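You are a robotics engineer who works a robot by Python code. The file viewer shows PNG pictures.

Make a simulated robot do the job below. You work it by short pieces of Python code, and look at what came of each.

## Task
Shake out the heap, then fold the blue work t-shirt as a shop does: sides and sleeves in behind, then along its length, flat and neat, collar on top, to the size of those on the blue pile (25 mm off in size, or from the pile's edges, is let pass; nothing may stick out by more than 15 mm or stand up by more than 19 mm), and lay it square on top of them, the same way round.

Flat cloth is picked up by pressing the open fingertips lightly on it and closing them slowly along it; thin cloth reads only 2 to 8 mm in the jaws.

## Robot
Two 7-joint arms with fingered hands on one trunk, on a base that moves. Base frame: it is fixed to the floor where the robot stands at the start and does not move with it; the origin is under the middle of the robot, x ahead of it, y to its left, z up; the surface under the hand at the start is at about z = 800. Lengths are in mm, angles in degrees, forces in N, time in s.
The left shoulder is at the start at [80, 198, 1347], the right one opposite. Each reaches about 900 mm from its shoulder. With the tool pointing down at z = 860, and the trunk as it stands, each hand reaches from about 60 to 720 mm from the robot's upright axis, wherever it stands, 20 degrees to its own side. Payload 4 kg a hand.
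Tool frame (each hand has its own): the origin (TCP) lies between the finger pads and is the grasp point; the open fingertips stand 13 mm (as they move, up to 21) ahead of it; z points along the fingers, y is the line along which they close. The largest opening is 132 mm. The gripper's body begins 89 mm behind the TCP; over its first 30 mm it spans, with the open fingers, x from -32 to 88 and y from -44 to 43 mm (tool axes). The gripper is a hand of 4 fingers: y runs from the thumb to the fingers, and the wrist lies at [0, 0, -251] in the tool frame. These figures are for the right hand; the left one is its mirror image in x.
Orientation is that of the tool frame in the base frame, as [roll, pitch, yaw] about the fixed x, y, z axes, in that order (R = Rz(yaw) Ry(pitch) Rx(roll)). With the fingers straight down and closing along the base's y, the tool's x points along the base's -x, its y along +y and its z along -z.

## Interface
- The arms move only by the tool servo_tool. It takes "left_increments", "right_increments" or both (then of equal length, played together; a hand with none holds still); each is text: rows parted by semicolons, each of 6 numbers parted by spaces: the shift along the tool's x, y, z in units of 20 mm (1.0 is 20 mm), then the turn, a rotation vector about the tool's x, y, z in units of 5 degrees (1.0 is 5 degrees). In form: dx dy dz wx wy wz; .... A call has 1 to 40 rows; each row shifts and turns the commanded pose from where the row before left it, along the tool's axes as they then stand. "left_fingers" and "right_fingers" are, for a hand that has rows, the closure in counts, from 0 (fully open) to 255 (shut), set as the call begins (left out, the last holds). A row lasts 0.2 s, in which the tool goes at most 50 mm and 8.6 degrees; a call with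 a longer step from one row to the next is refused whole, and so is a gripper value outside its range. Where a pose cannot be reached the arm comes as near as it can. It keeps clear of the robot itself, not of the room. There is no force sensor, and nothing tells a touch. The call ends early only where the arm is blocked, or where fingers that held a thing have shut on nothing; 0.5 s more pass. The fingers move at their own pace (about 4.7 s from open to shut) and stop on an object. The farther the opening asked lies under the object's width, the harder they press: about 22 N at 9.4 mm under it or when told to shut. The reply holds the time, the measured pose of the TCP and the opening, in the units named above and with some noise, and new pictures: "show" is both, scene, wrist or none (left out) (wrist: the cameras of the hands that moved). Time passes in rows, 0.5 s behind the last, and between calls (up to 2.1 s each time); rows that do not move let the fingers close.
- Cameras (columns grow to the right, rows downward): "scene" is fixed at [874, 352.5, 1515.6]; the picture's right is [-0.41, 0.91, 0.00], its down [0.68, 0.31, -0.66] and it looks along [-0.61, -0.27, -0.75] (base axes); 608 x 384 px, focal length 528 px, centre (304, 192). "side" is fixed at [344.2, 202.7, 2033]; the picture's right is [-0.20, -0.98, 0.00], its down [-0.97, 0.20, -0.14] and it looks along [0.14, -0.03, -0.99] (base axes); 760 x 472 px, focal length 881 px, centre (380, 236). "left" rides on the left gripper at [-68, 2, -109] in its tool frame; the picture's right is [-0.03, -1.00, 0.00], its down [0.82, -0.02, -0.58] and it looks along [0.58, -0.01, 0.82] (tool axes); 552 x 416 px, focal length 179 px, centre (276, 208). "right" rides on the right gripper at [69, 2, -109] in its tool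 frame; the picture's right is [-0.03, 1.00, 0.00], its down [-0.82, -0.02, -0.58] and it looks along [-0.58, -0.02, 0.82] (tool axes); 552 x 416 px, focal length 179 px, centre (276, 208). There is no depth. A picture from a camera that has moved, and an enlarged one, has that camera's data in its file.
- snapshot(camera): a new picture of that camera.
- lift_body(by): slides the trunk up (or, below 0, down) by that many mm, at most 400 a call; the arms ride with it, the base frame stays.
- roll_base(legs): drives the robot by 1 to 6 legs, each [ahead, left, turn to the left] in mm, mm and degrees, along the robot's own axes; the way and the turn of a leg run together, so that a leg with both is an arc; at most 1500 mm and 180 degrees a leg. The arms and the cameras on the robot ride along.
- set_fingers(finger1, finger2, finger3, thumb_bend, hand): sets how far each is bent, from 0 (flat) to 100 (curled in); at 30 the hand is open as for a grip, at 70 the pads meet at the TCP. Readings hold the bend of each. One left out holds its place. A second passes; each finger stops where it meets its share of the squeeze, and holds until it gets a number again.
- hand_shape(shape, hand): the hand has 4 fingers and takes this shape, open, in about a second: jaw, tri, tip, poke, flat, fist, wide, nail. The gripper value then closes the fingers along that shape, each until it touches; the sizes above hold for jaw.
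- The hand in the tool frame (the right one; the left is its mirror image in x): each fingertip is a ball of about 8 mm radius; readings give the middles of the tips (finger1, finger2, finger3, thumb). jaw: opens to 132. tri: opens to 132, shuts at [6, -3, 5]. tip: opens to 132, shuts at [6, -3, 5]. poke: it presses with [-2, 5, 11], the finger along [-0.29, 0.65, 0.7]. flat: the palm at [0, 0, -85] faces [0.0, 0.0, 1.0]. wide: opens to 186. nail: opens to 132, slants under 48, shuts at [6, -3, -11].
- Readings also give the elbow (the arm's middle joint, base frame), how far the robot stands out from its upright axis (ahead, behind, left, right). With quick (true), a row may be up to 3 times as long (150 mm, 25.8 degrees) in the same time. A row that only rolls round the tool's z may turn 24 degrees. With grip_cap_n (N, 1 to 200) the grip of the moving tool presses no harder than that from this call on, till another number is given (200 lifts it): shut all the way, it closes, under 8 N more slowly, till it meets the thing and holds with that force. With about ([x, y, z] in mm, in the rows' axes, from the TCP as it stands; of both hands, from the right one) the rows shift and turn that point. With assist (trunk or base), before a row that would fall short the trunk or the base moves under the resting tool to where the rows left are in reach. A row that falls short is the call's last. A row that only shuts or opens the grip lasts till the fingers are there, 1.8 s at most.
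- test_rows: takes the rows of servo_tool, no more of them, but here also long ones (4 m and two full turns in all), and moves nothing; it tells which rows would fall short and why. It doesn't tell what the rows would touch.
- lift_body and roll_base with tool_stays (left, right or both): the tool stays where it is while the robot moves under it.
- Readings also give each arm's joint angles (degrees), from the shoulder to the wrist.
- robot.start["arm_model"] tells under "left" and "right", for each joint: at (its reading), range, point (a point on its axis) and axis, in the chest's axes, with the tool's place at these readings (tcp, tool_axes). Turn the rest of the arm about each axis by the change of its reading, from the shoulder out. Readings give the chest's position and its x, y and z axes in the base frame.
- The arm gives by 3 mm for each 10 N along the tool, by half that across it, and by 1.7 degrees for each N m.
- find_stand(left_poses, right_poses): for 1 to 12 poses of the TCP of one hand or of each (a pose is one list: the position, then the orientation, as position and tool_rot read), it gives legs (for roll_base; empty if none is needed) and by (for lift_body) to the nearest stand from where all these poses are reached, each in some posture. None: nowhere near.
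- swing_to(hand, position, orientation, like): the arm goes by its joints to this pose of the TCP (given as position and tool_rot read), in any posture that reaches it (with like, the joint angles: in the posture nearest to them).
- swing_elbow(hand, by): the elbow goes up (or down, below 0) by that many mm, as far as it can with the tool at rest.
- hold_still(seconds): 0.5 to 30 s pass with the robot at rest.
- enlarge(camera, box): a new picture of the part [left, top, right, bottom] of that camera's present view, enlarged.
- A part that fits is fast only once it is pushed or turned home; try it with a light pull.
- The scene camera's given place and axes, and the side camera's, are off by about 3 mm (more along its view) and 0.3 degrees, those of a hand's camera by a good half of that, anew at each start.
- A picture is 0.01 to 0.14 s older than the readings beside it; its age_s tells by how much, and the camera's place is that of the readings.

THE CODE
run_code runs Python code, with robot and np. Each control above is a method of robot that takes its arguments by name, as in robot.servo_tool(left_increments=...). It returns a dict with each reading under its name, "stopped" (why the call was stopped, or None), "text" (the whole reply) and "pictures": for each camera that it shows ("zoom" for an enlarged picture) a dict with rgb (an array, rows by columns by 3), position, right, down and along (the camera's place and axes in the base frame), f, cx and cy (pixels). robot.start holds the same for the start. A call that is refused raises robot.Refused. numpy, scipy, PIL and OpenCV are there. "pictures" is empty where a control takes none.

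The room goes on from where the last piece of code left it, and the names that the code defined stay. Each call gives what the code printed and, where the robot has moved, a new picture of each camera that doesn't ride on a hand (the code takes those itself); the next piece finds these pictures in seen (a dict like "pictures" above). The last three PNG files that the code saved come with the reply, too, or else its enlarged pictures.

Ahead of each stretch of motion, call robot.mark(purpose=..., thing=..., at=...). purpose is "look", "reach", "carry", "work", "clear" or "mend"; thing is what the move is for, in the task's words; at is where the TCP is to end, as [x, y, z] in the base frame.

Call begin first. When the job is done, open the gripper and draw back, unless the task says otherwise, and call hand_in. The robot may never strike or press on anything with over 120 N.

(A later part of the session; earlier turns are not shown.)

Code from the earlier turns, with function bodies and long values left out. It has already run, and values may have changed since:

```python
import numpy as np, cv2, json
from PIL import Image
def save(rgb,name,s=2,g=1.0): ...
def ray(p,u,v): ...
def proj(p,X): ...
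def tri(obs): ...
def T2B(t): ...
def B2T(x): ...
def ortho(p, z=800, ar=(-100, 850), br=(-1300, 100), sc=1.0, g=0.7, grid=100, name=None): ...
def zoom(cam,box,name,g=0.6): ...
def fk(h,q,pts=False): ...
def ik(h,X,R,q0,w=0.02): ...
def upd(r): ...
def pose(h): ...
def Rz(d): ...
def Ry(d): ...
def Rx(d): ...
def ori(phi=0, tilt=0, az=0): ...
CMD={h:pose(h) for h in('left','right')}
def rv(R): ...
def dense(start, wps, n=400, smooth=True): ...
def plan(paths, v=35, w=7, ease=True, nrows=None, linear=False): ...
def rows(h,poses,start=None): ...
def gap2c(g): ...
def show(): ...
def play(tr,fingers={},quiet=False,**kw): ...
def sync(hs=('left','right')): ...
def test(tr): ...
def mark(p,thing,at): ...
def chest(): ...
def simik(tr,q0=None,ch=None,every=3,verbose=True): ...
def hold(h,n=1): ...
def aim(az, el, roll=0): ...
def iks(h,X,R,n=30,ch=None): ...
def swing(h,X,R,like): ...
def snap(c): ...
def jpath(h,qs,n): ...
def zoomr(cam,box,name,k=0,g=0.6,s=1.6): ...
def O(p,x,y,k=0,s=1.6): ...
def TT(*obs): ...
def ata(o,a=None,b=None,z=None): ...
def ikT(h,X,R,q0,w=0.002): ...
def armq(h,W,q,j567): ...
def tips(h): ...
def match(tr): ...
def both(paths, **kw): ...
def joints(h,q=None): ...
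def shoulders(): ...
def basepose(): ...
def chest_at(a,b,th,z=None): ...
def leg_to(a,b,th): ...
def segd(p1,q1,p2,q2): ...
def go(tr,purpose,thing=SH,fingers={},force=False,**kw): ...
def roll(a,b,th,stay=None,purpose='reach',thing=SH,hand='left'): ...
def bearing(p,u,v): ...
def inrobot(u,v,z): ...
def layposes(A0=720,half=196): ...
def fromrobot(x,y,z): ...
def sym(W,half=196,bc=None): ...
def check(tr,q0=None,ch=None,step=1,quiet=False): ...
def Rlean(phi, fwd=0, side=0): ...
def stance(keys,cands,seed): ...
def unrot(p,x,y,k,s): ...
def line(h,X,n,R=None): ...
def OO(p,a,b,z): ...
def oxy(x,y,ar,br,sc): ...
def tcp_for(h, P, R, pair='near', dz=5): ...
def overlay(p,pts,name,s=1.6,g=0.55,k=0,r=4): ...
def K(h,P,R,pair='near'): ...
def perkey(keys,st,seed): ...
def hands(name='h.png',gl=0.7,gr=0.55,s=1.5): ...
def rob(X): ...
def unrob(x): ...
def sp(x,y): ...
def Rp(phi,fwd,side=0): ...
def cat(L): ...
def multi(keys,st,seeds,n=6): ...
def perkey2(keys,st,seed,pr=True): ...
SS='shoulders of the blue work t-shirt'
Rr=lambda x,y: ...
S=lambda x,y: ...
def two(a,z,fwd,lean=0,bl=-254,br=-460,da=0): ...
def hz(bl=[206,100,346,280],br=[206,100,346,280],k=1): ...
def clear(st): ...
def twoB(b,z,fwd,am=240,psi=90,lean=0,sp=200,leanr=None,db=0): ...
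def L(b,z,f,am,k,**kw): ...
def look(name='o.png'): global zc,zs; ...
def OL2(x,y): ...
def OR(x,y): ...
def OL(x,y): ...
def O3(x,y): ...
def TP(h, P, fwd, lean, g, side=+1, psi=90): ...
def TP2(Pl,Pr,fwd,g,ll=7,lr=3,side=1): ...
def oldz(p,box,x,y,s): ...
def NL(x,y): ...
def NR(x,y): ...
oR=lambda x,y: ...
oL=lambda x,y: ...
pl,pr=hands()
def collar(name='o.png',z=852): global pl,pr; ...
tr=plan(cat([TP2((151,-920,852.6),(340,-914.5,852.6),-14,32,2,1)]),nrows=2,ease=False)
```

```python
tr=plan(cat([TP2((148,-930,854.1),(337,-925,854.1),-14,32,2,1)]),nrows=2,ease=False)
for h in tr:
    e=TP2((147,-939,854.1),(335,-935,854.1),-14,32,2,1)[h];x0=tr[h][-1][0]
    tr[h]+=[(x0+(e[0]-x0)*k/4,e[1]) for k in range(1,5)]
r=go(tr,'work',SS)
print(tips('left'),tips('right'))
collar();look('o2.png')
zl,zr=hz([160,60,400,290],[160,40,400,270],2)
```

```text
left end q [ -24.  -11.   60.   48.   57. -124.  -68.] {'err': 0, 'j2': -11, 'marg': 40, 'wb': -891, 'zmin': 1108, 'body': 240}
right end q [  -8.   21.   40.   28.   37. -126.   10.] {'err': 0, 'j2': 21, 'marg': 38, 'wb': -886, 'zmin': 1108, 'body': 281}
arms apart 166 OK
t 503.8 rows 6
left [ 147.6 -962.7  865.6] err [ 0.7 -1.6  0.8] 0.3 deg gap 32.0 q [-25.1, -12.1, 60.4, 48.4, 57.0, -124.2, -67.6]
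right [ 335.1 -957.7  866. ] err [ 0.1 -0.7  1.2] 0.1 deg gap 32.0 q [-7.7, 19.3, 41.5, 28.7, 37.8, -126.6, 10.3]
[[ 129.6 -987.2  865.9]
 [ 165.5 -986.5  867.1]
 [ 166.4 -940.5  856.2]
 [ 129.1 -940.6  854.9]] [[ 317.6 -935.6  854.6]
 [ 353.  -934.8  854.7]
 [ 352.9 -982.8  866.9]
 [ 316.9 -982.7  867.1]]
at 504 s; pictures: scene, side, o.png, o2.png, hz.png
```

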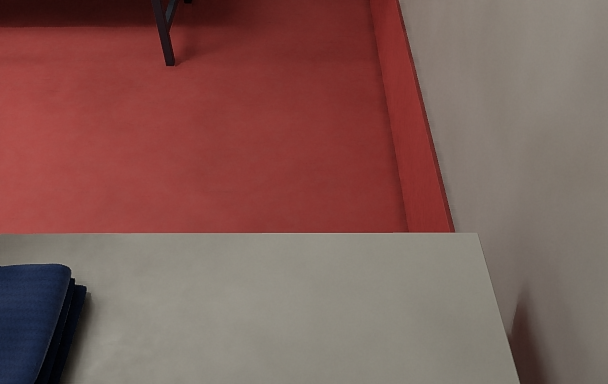

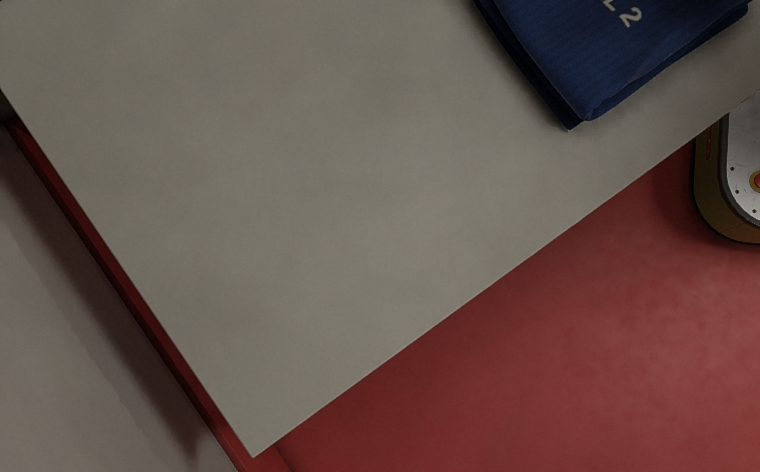

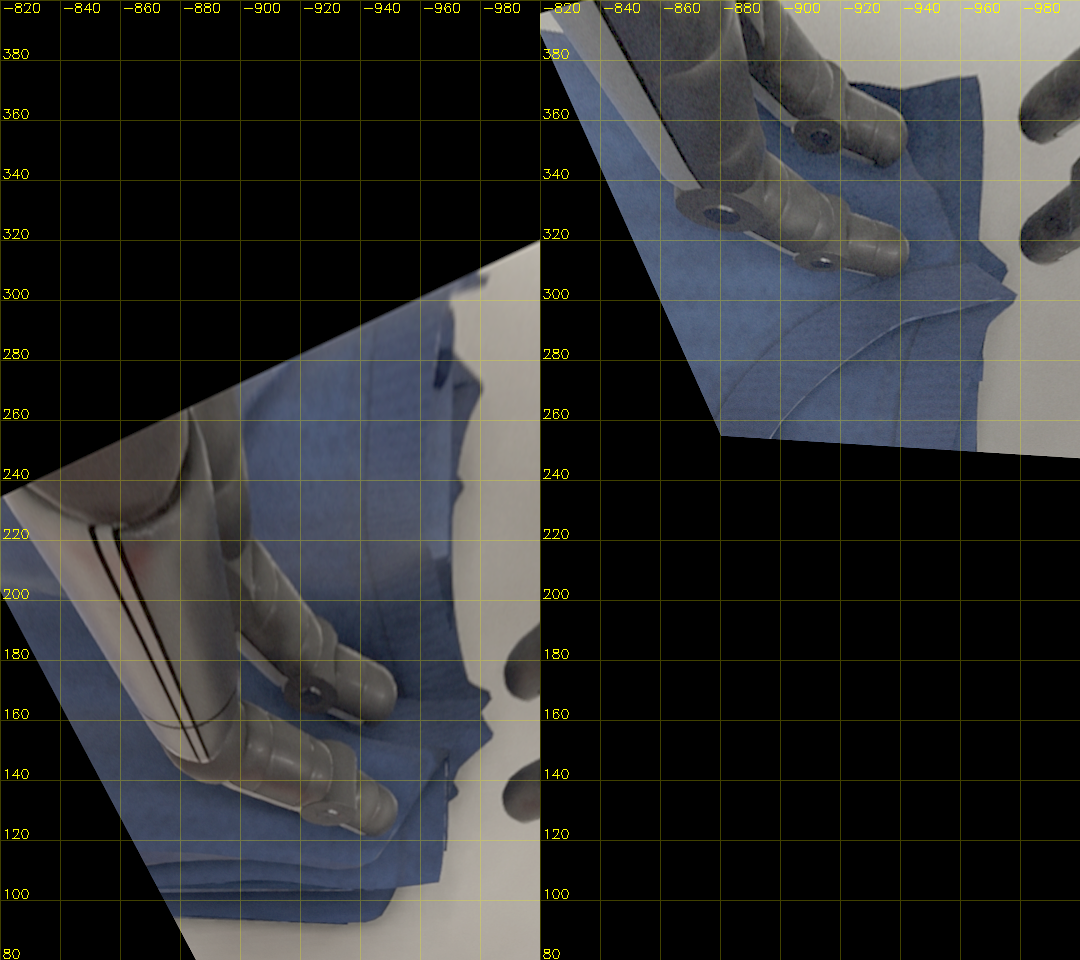

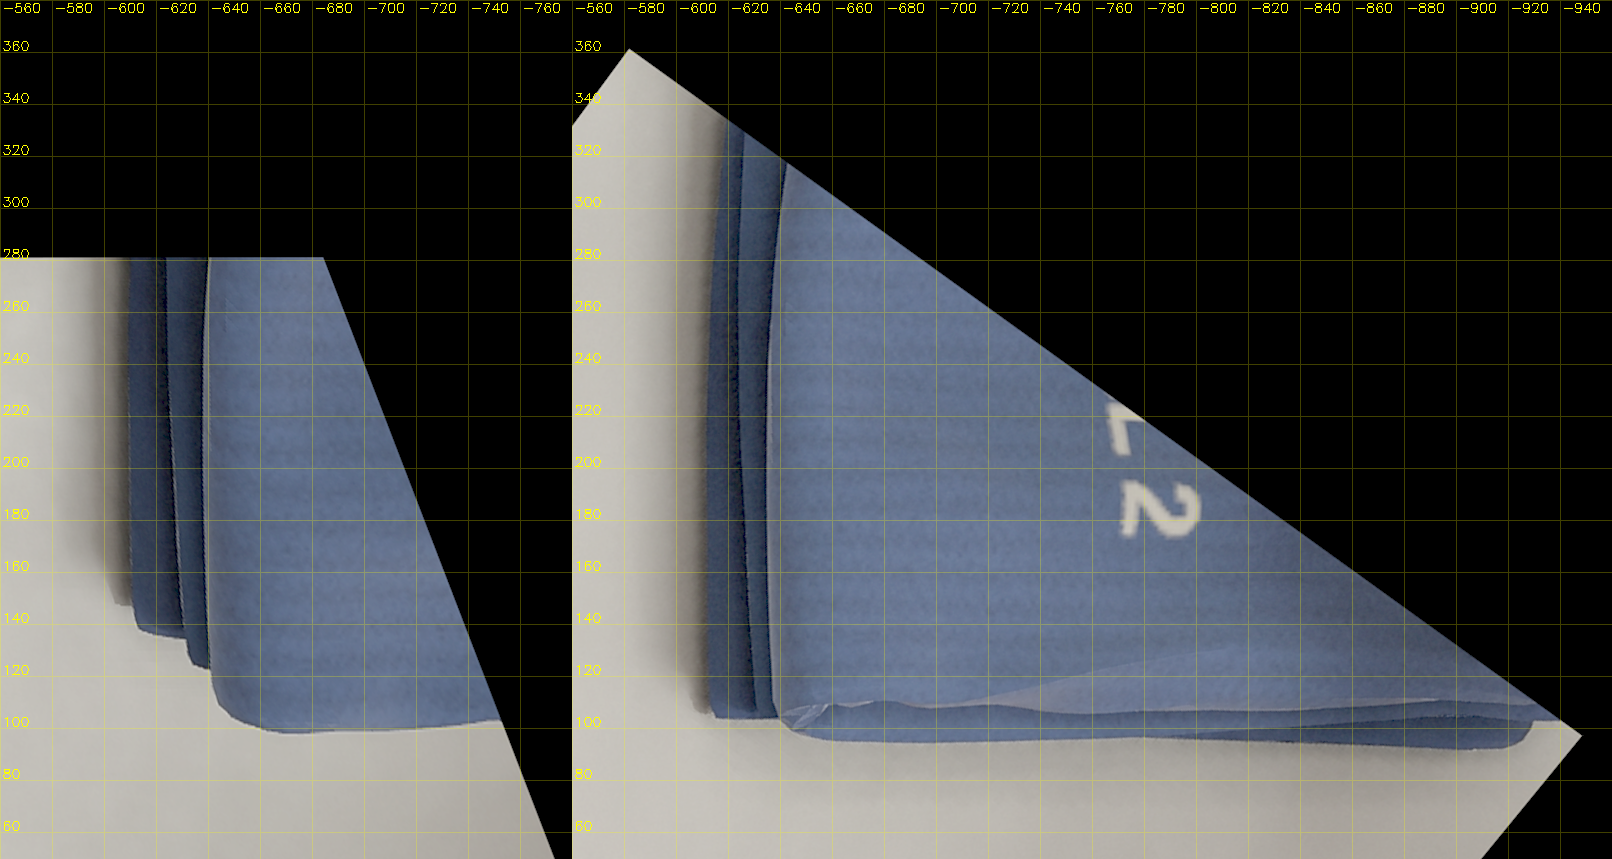

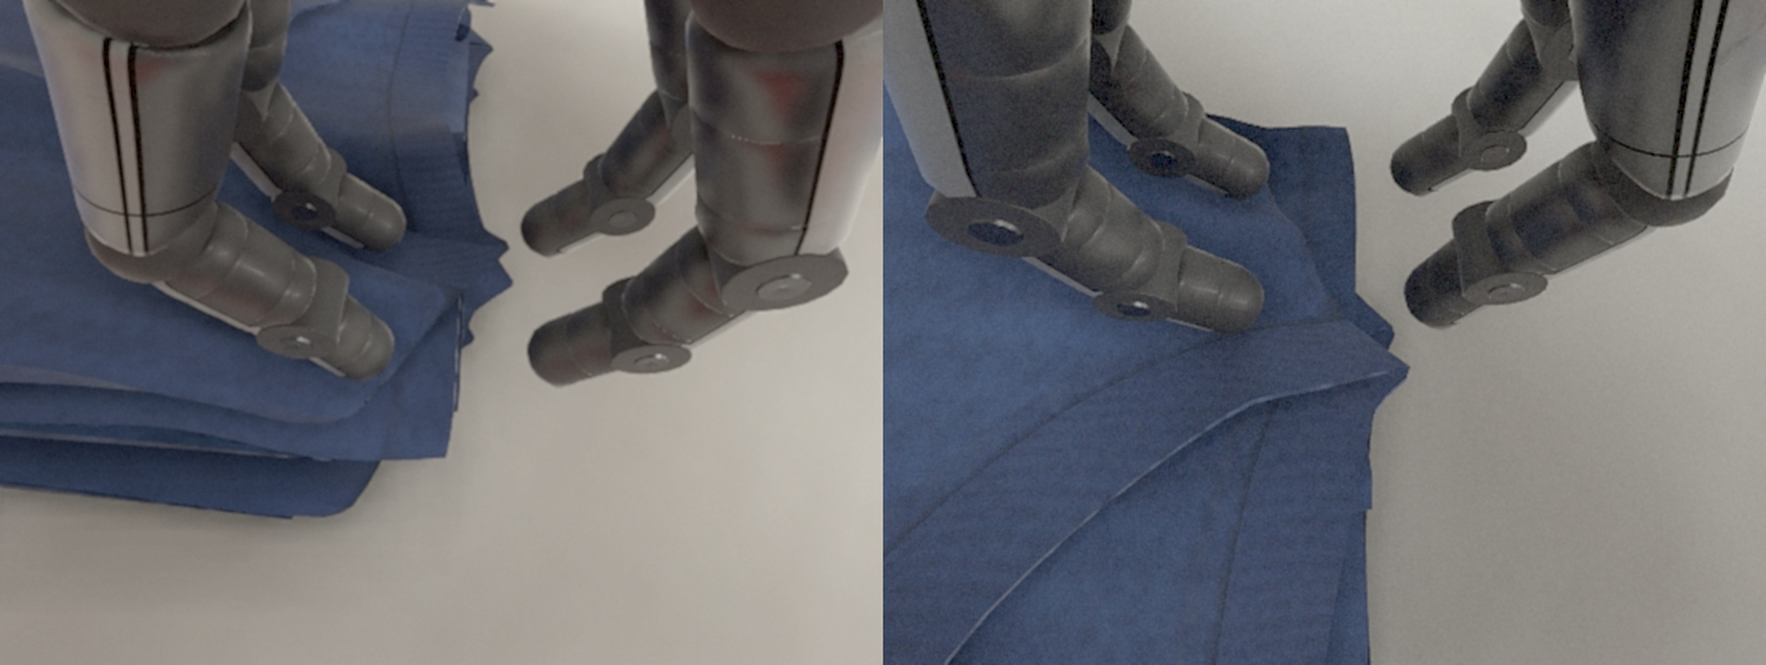

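```python
def T3(al,bl,ar,br,z,fwd,g,side=-1,ll=2,lr=1): return TP2((al,bl,z),(ar,br,z),fwd,g,ll,lr,side)
keys=cat([TP2((147,-938,868),(335,-934,868),-13,32,2,1),TP2((147,-915,884),(335,-910,884),-4,32,2,1),T3(147,-944,335,-937,878,2,32)])
tr=plan(keys,v=12,w=4)
r=go(tr,'mend',SS)
print(tips('left'),tips('right'))
collar();look('o2.png')
zl,zr=hz([160,60,400,290],[160,40,400,270],2)
```

```text
left end q [ -28.  -14.   61.   55.   42. -123.  -68.] {'err': 0, 'j2': -14, 'marg': 37, 'wb': -901, 'zmin': 1112, 'body': 240}
right end q [  -6.   13.   45.   38.   41. -117.    4.] {'err': 0, 'j2': 13, 'marg': 36, 'wb': -897, 'zmin': 1112, 'body': 268}
arms apart 160 OK
t 506.0 rows 8
left [ 147.7 -921.7  884. ] err [ 0.9 -1.5  0.2] 0.2 deg gap 32.8 q [-28.5, -14.2, 61.2, 54.9, 41.7, -123.5, -67.0]
right [ 335.3 -915.1  883.9] err [ 0.2 -1.9  0.1] 0.1 deg gap 31.7 q [-6.1, 11.7, 46.6, 38.3, 41.4, -117.5, 4.0]
[[ 129.7 -945.4  877.7]
 [ 165.7 -945.   878.9]
 [ 166.5 -897.7  880.9]
 [ 129.2 -897.5  879.8]] [[ 316.7 -890.8  878.6]
 [ 352.8 -890.1  879.2]
 [ 353.1 -939.4  878. ]
 [ 317.1 -939.4  878.1]]
at 506 s; pictures: scene, side, o.png, o2.png, hz.png
```

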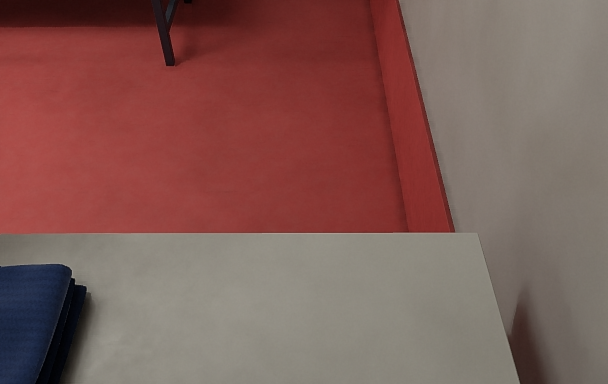

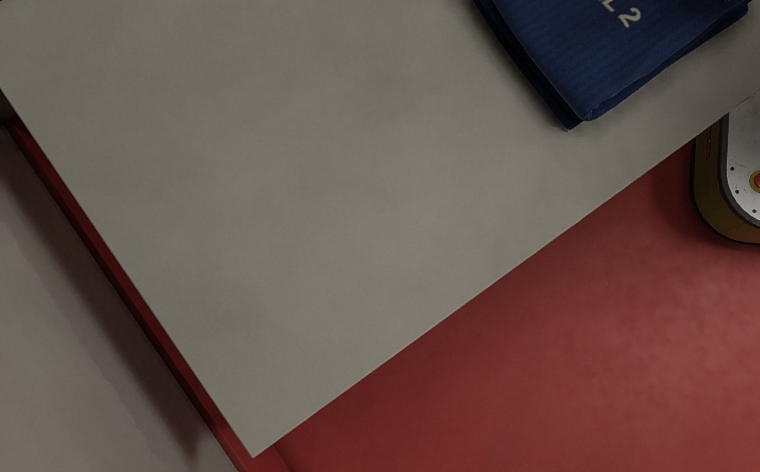

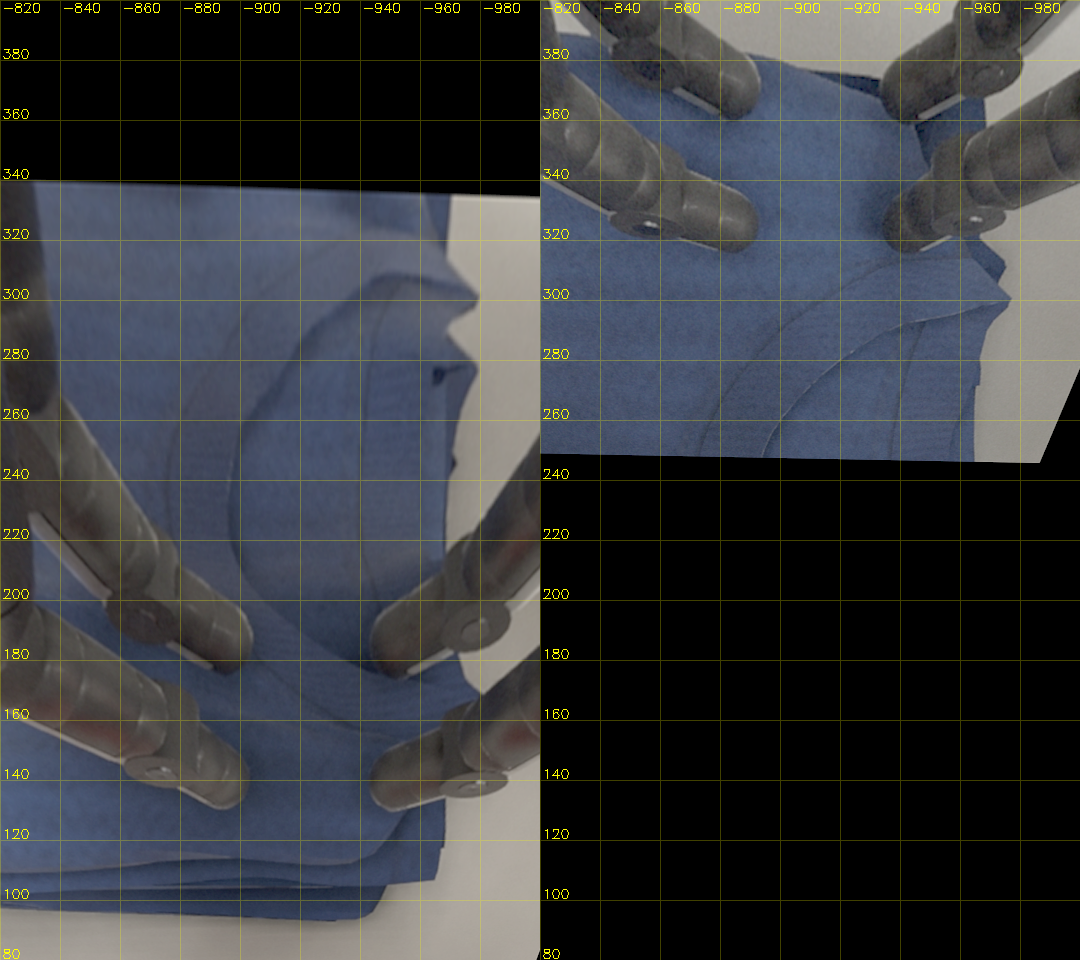

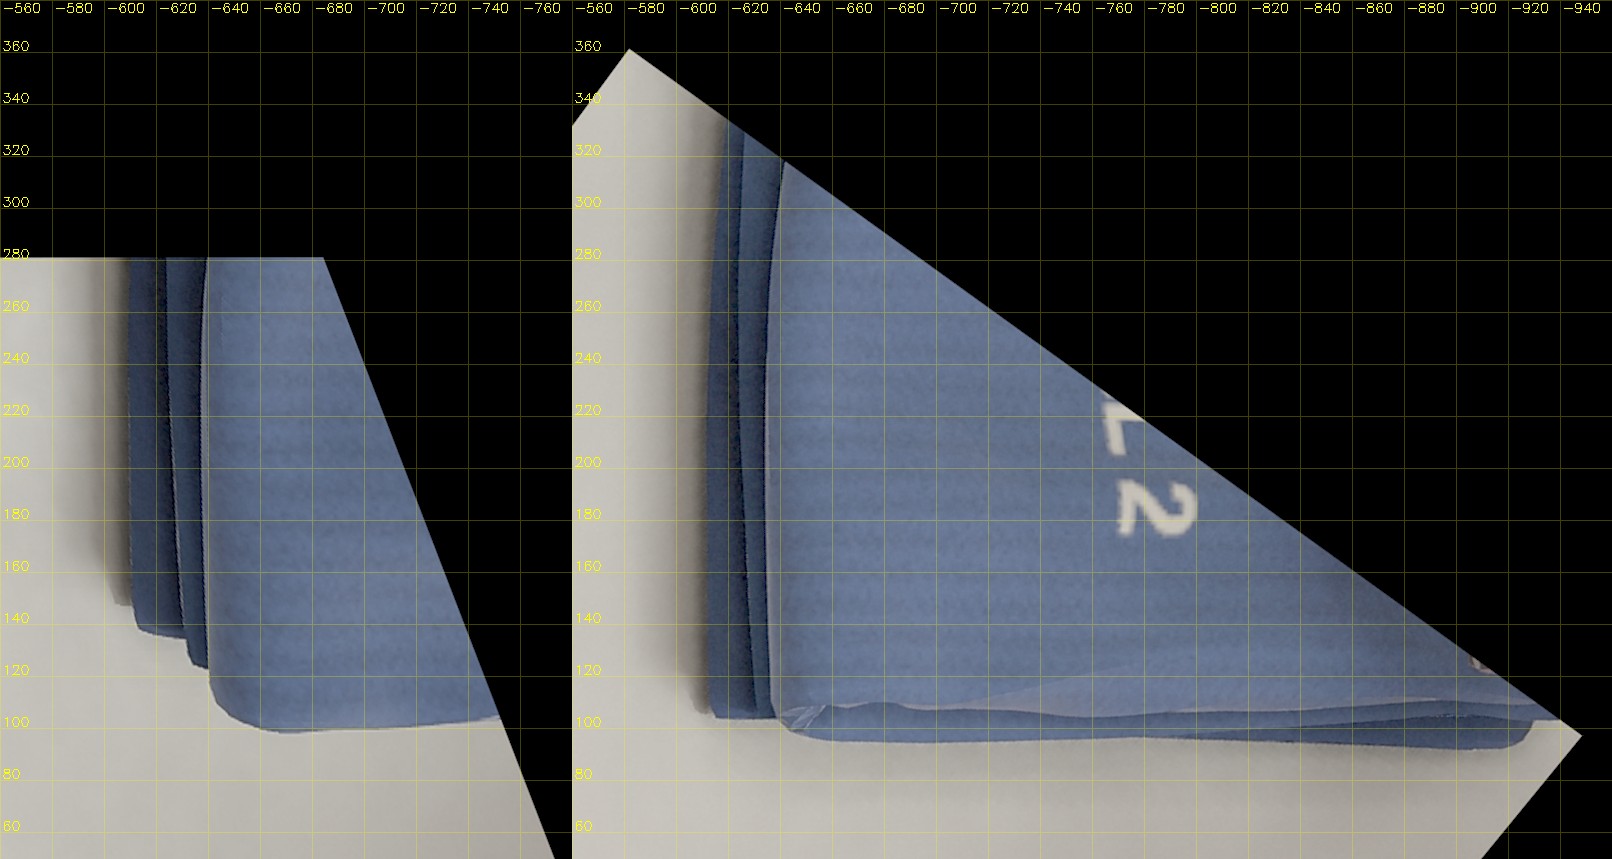

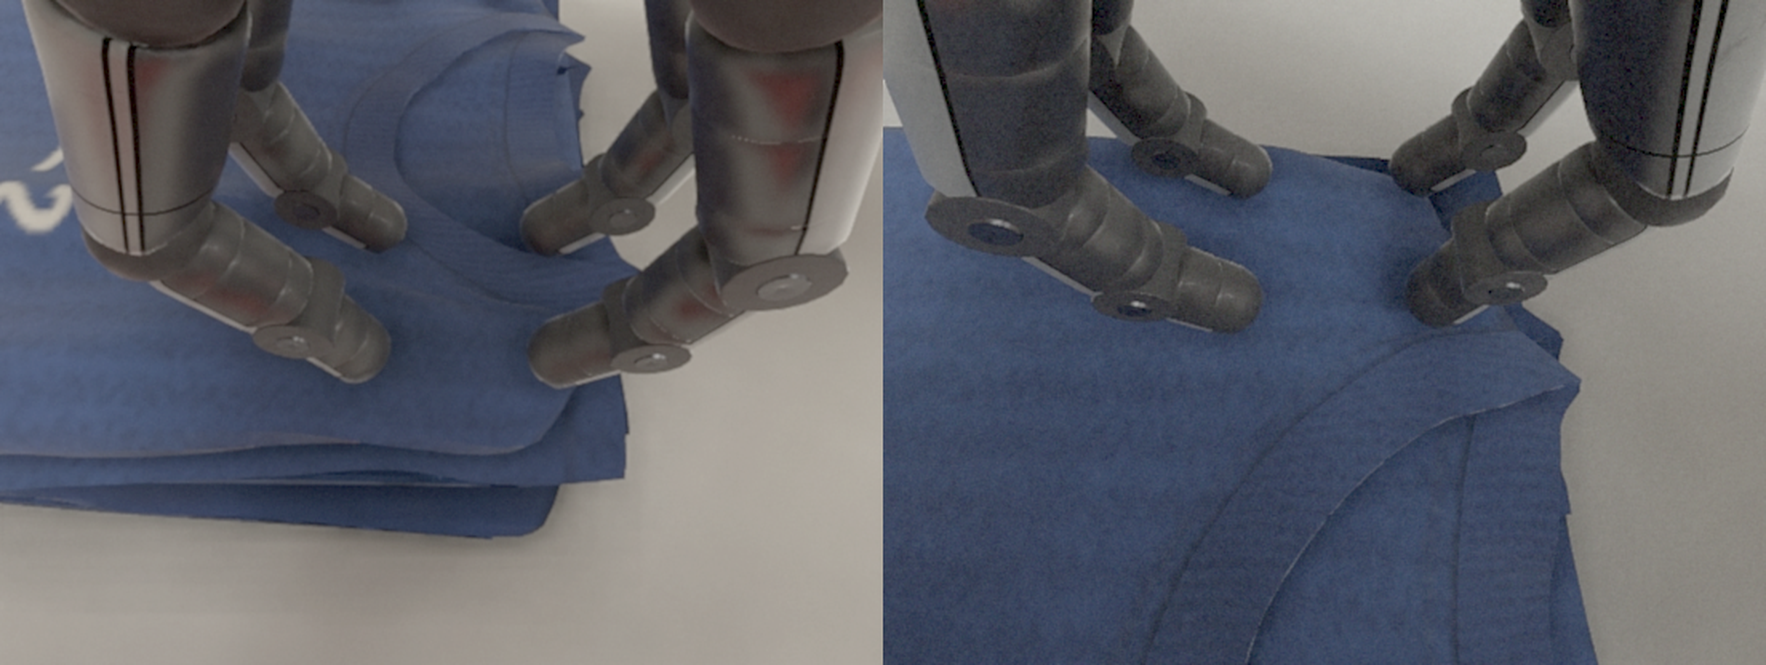

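```python
k0=T3(147,-943,335,-934.5,854.8,2,32)
tr=plan(cat([k0]),v=8,w=4)
r=go(tr,'mend',SS)
print(tips('left'),tips('right'))
if r and not r['stopped']:
    k1={h:(k0[h][0]+[0,14,0.3],k0[h][1]) for h in k0}
    tr={h:line(h,k1[h][0],6,k1[h][1])+[k1[h]]*2 for h in k1}
    r=go(tr,'mend',SS,fingers={'left':255,'right':255})
    print(tips('left'),tips('right'))
    collar();look('o2.png')
    zl,zr=hz([160,60,400,290],[160,40,400,270],2)
```

```text
left end q [ -28.  -13.   57.   55.   39. -119.  -71.] {'err': 0, 'j2': -14, 'marg': 41, 'wb': -919, 'zmin': 1112, 'body': 242}
right end q [  -6.   15.   41.   37.   38. -112.    1.] {'err': 0, 'j2': 13, 'marg': 48, 'wb': -911, 'zmin': 1112, 'body': 268}
arms apart 160 OK
t 507.4 rows 5
left [ 147.3 -921.2  862.4] err [ 0.4 -2.   1.8] 0.2 deg gap 32.8 q [-28.4, -13.1, 57.6, 54.5, 39.2, -119.1, -69.6]
right [ 334.9 -912.7  862.2] err [-0.2 -2.   1.6] 0.1 deg gap 31.7 q [-6.3, 13.5, 42.5, 37.4, 38.8, -112.8, 1.5]
[[ 129.3 -945.   856.1]
 [ 165.2 -944.6  857.3]
 [ 166.1 -897.3  859.3]
 [ 128.7 -897.1  858.2]] [[ 316.8 -888.4  858.5]
 [ 353.1 -888.9  857.9]
 [ 352.7 -937.   856.2]
 [ 316.7 -937.   856.4]]
left end q [ -26.  -11.   56.   54.   39. -118.  -73.] {'err': 0, 'j2': -12, 'marg': 46, 'wb': -905, 'zmin': 1112, 'body': 241}
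right end q [  -7.   19.   38.   34.   37. -110.    1.] {'err': 0, 'j2': 16, 'marg': 53, 'wb': -897, 'zmin': 1112, 'body': 273}
arms apart 160 OK
t 509.6 rows 8
left [ 147.5 -907.5  863. ] err [ 0.7 -2.3  2.1] 0.3 deg gap 0.0 q [-26.6, -11.5, 56.9, 53.6, 39.3, -119.0, -71.4]
right [ 335.1 -898.8  863.4] err [ 0.  -2.1  2.5] 0.2 deg gap 0.0 q [-7.1, 17.2, 40.1, 35.1, 38.0, -111.2, 1.6]
[[ 129.2 -922.2  855.4]
 [ 165.9 -915.   857. ]
 [ 165.7 -901.5  857.2]
 [ 129.2 -902.   856.5]] [[ 316.8 -888.6  856. ]
 [ 352.8 -891.9  857.5]
 [ 353.1 -909.2  857.7]
 [ 317.2 -903.4  855.7]]
at 510 s; pictures: scene, side, o.png, o2.png, hz.png
```

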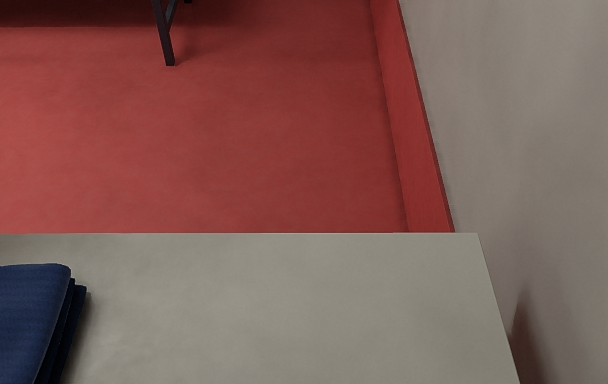

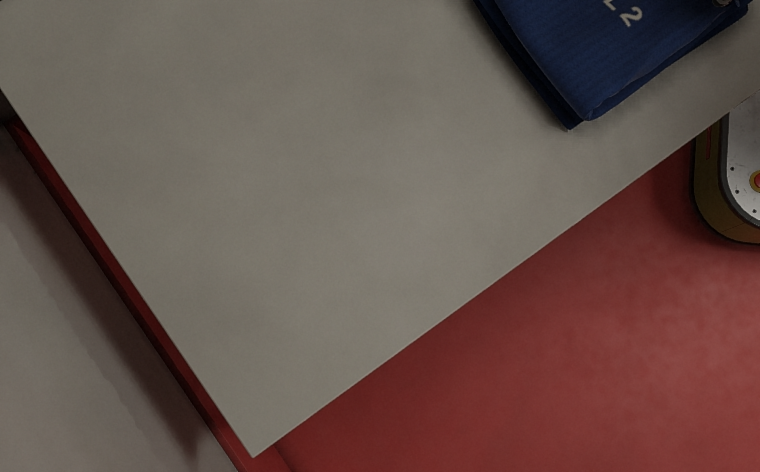

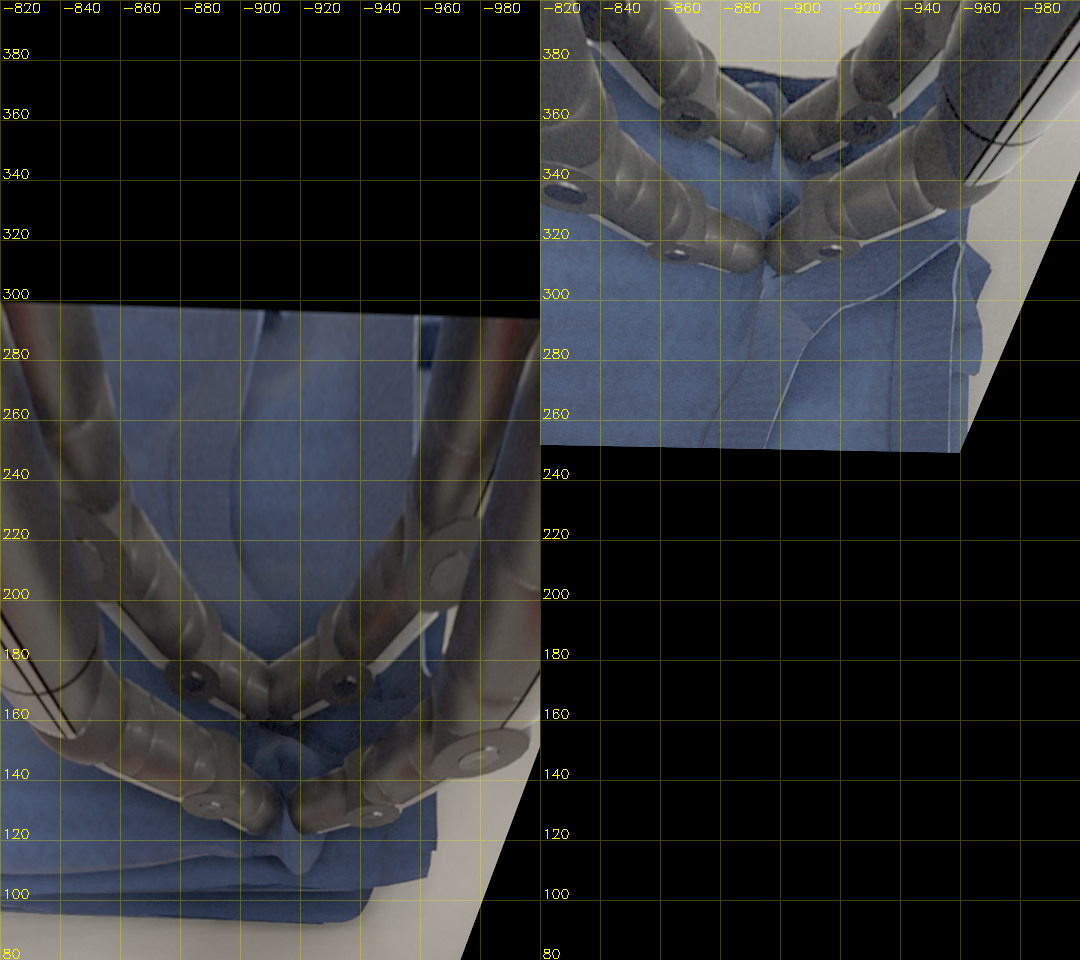

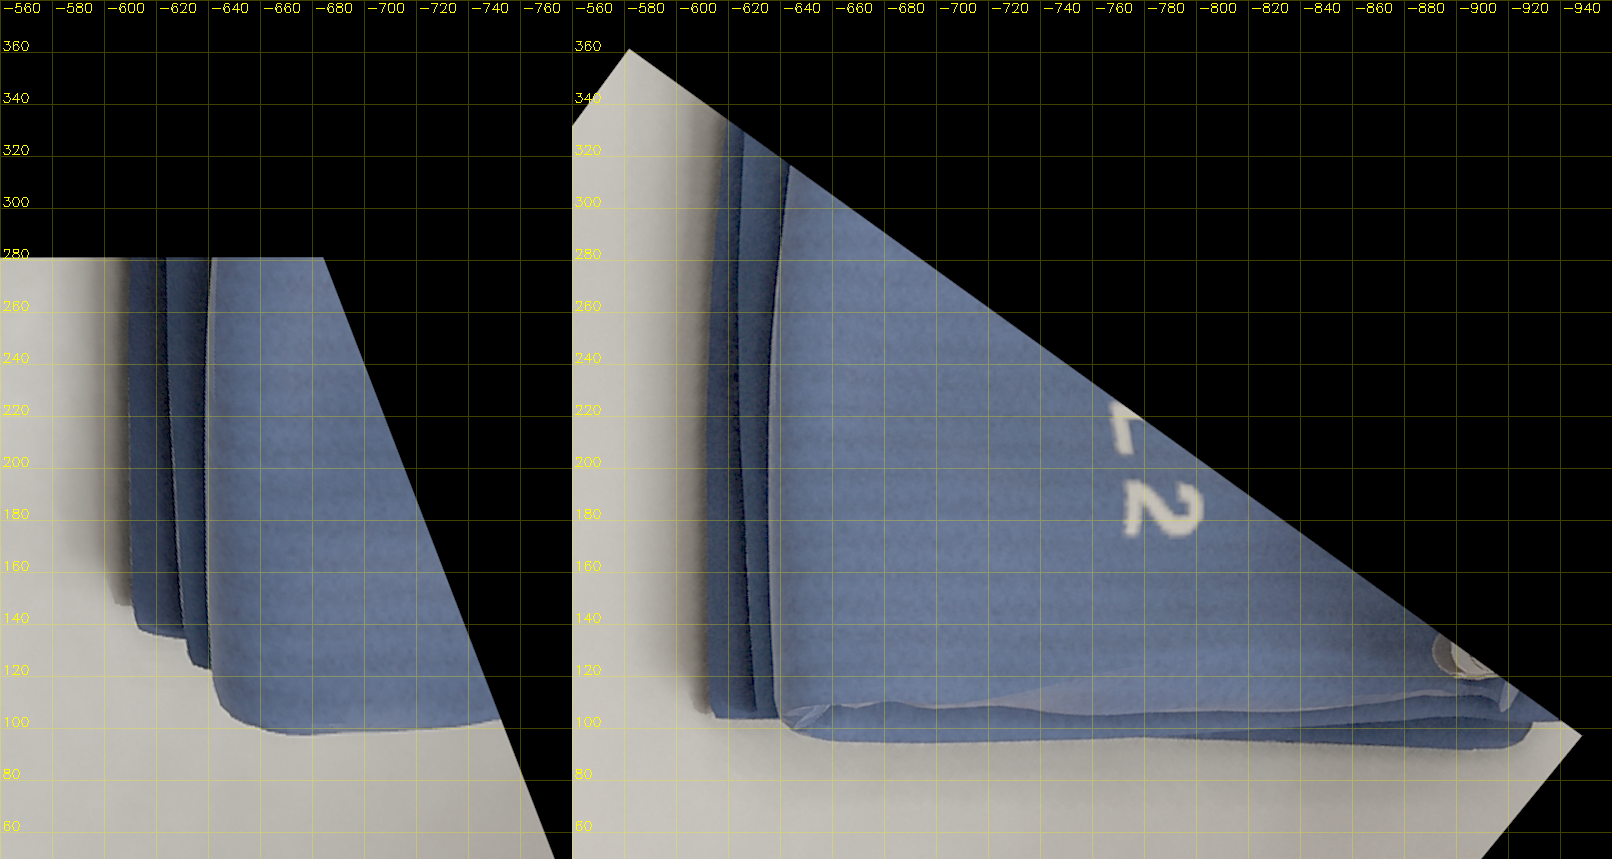

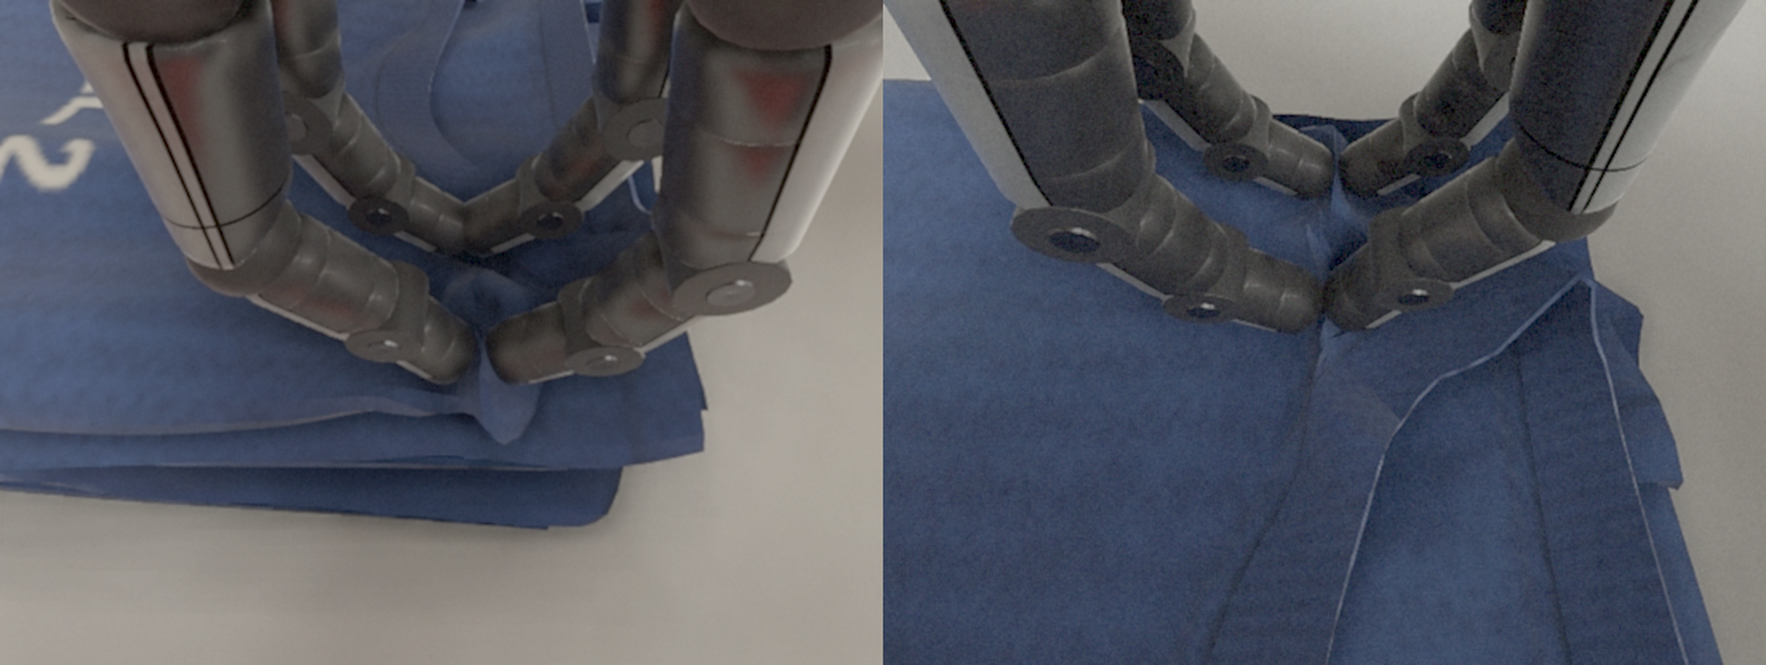

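```python
c={h:CMD[h] for h in('left','right')}
def rel(c,dl,dr): return {'left':(c['left'][0]+dl,c['left'][1]),'right':(c['right'][0]+dr,c['right'][1])}
tr=plan(cat([rel(c,[0,-1,10],[0,-1,10]),rel(c,[-1,-7,14],[-1,-10,14]),rel(c,[-3,-14,12],[-1,-21,12])]),v=5,w=4)
r=go(tr,'mend',SS)
print(tips('left'),tips('right'))
collar();look('o2.png')
zl,zr=hz([160,60,400,290],[160,40,400,270],2)
```

```text
left end q [ -28.  -14.   59.   55.   40. -121.  -69.] {'err': 0, 'j2': -14, 'marg': 43, 'wb': -905, 'zmin': 1113, 'body': 241}
right end q [  -6.   12.   45.   38.   40. -115.    3.] {'err': 0, 'j2': 12, 'marg': 49, 'wb': -897, 'zmin': 1113, 'body': 267}
arms apart 162 OK
t 512.3 rows 9
left [ 144.9 -921.2  873.3] err [ 1.1 -2.   0.4] 0.2 deg gap 0.0 q [-28.3, -14.5, 60.2, 55.0, 40.7, -121.7, -68.2]
right [ 333.4 -918.9  873.4] err [-0.7 -1.3  0.5] 0.1 deg gap 0.0 q [-6.0, 10.9, 45.2, 40.1, 41.0, -116.8, 3.4]
[[ 126.8 -933.9  867.2]
 [ 163.2 -926.2  869. ]
 [ 162.6 -917.   869.3]
 [ 127.  -918.1  867.9]] [[ 314.2 -909.   868.3]
 [ 351.1 -912.   867.5]
 [ 351.4 -929.3  867.6]
 [ 315.5 -923.6  865.8]]
at 513 s; pictures: scene, side, o.png, o2.png, hz.png
```

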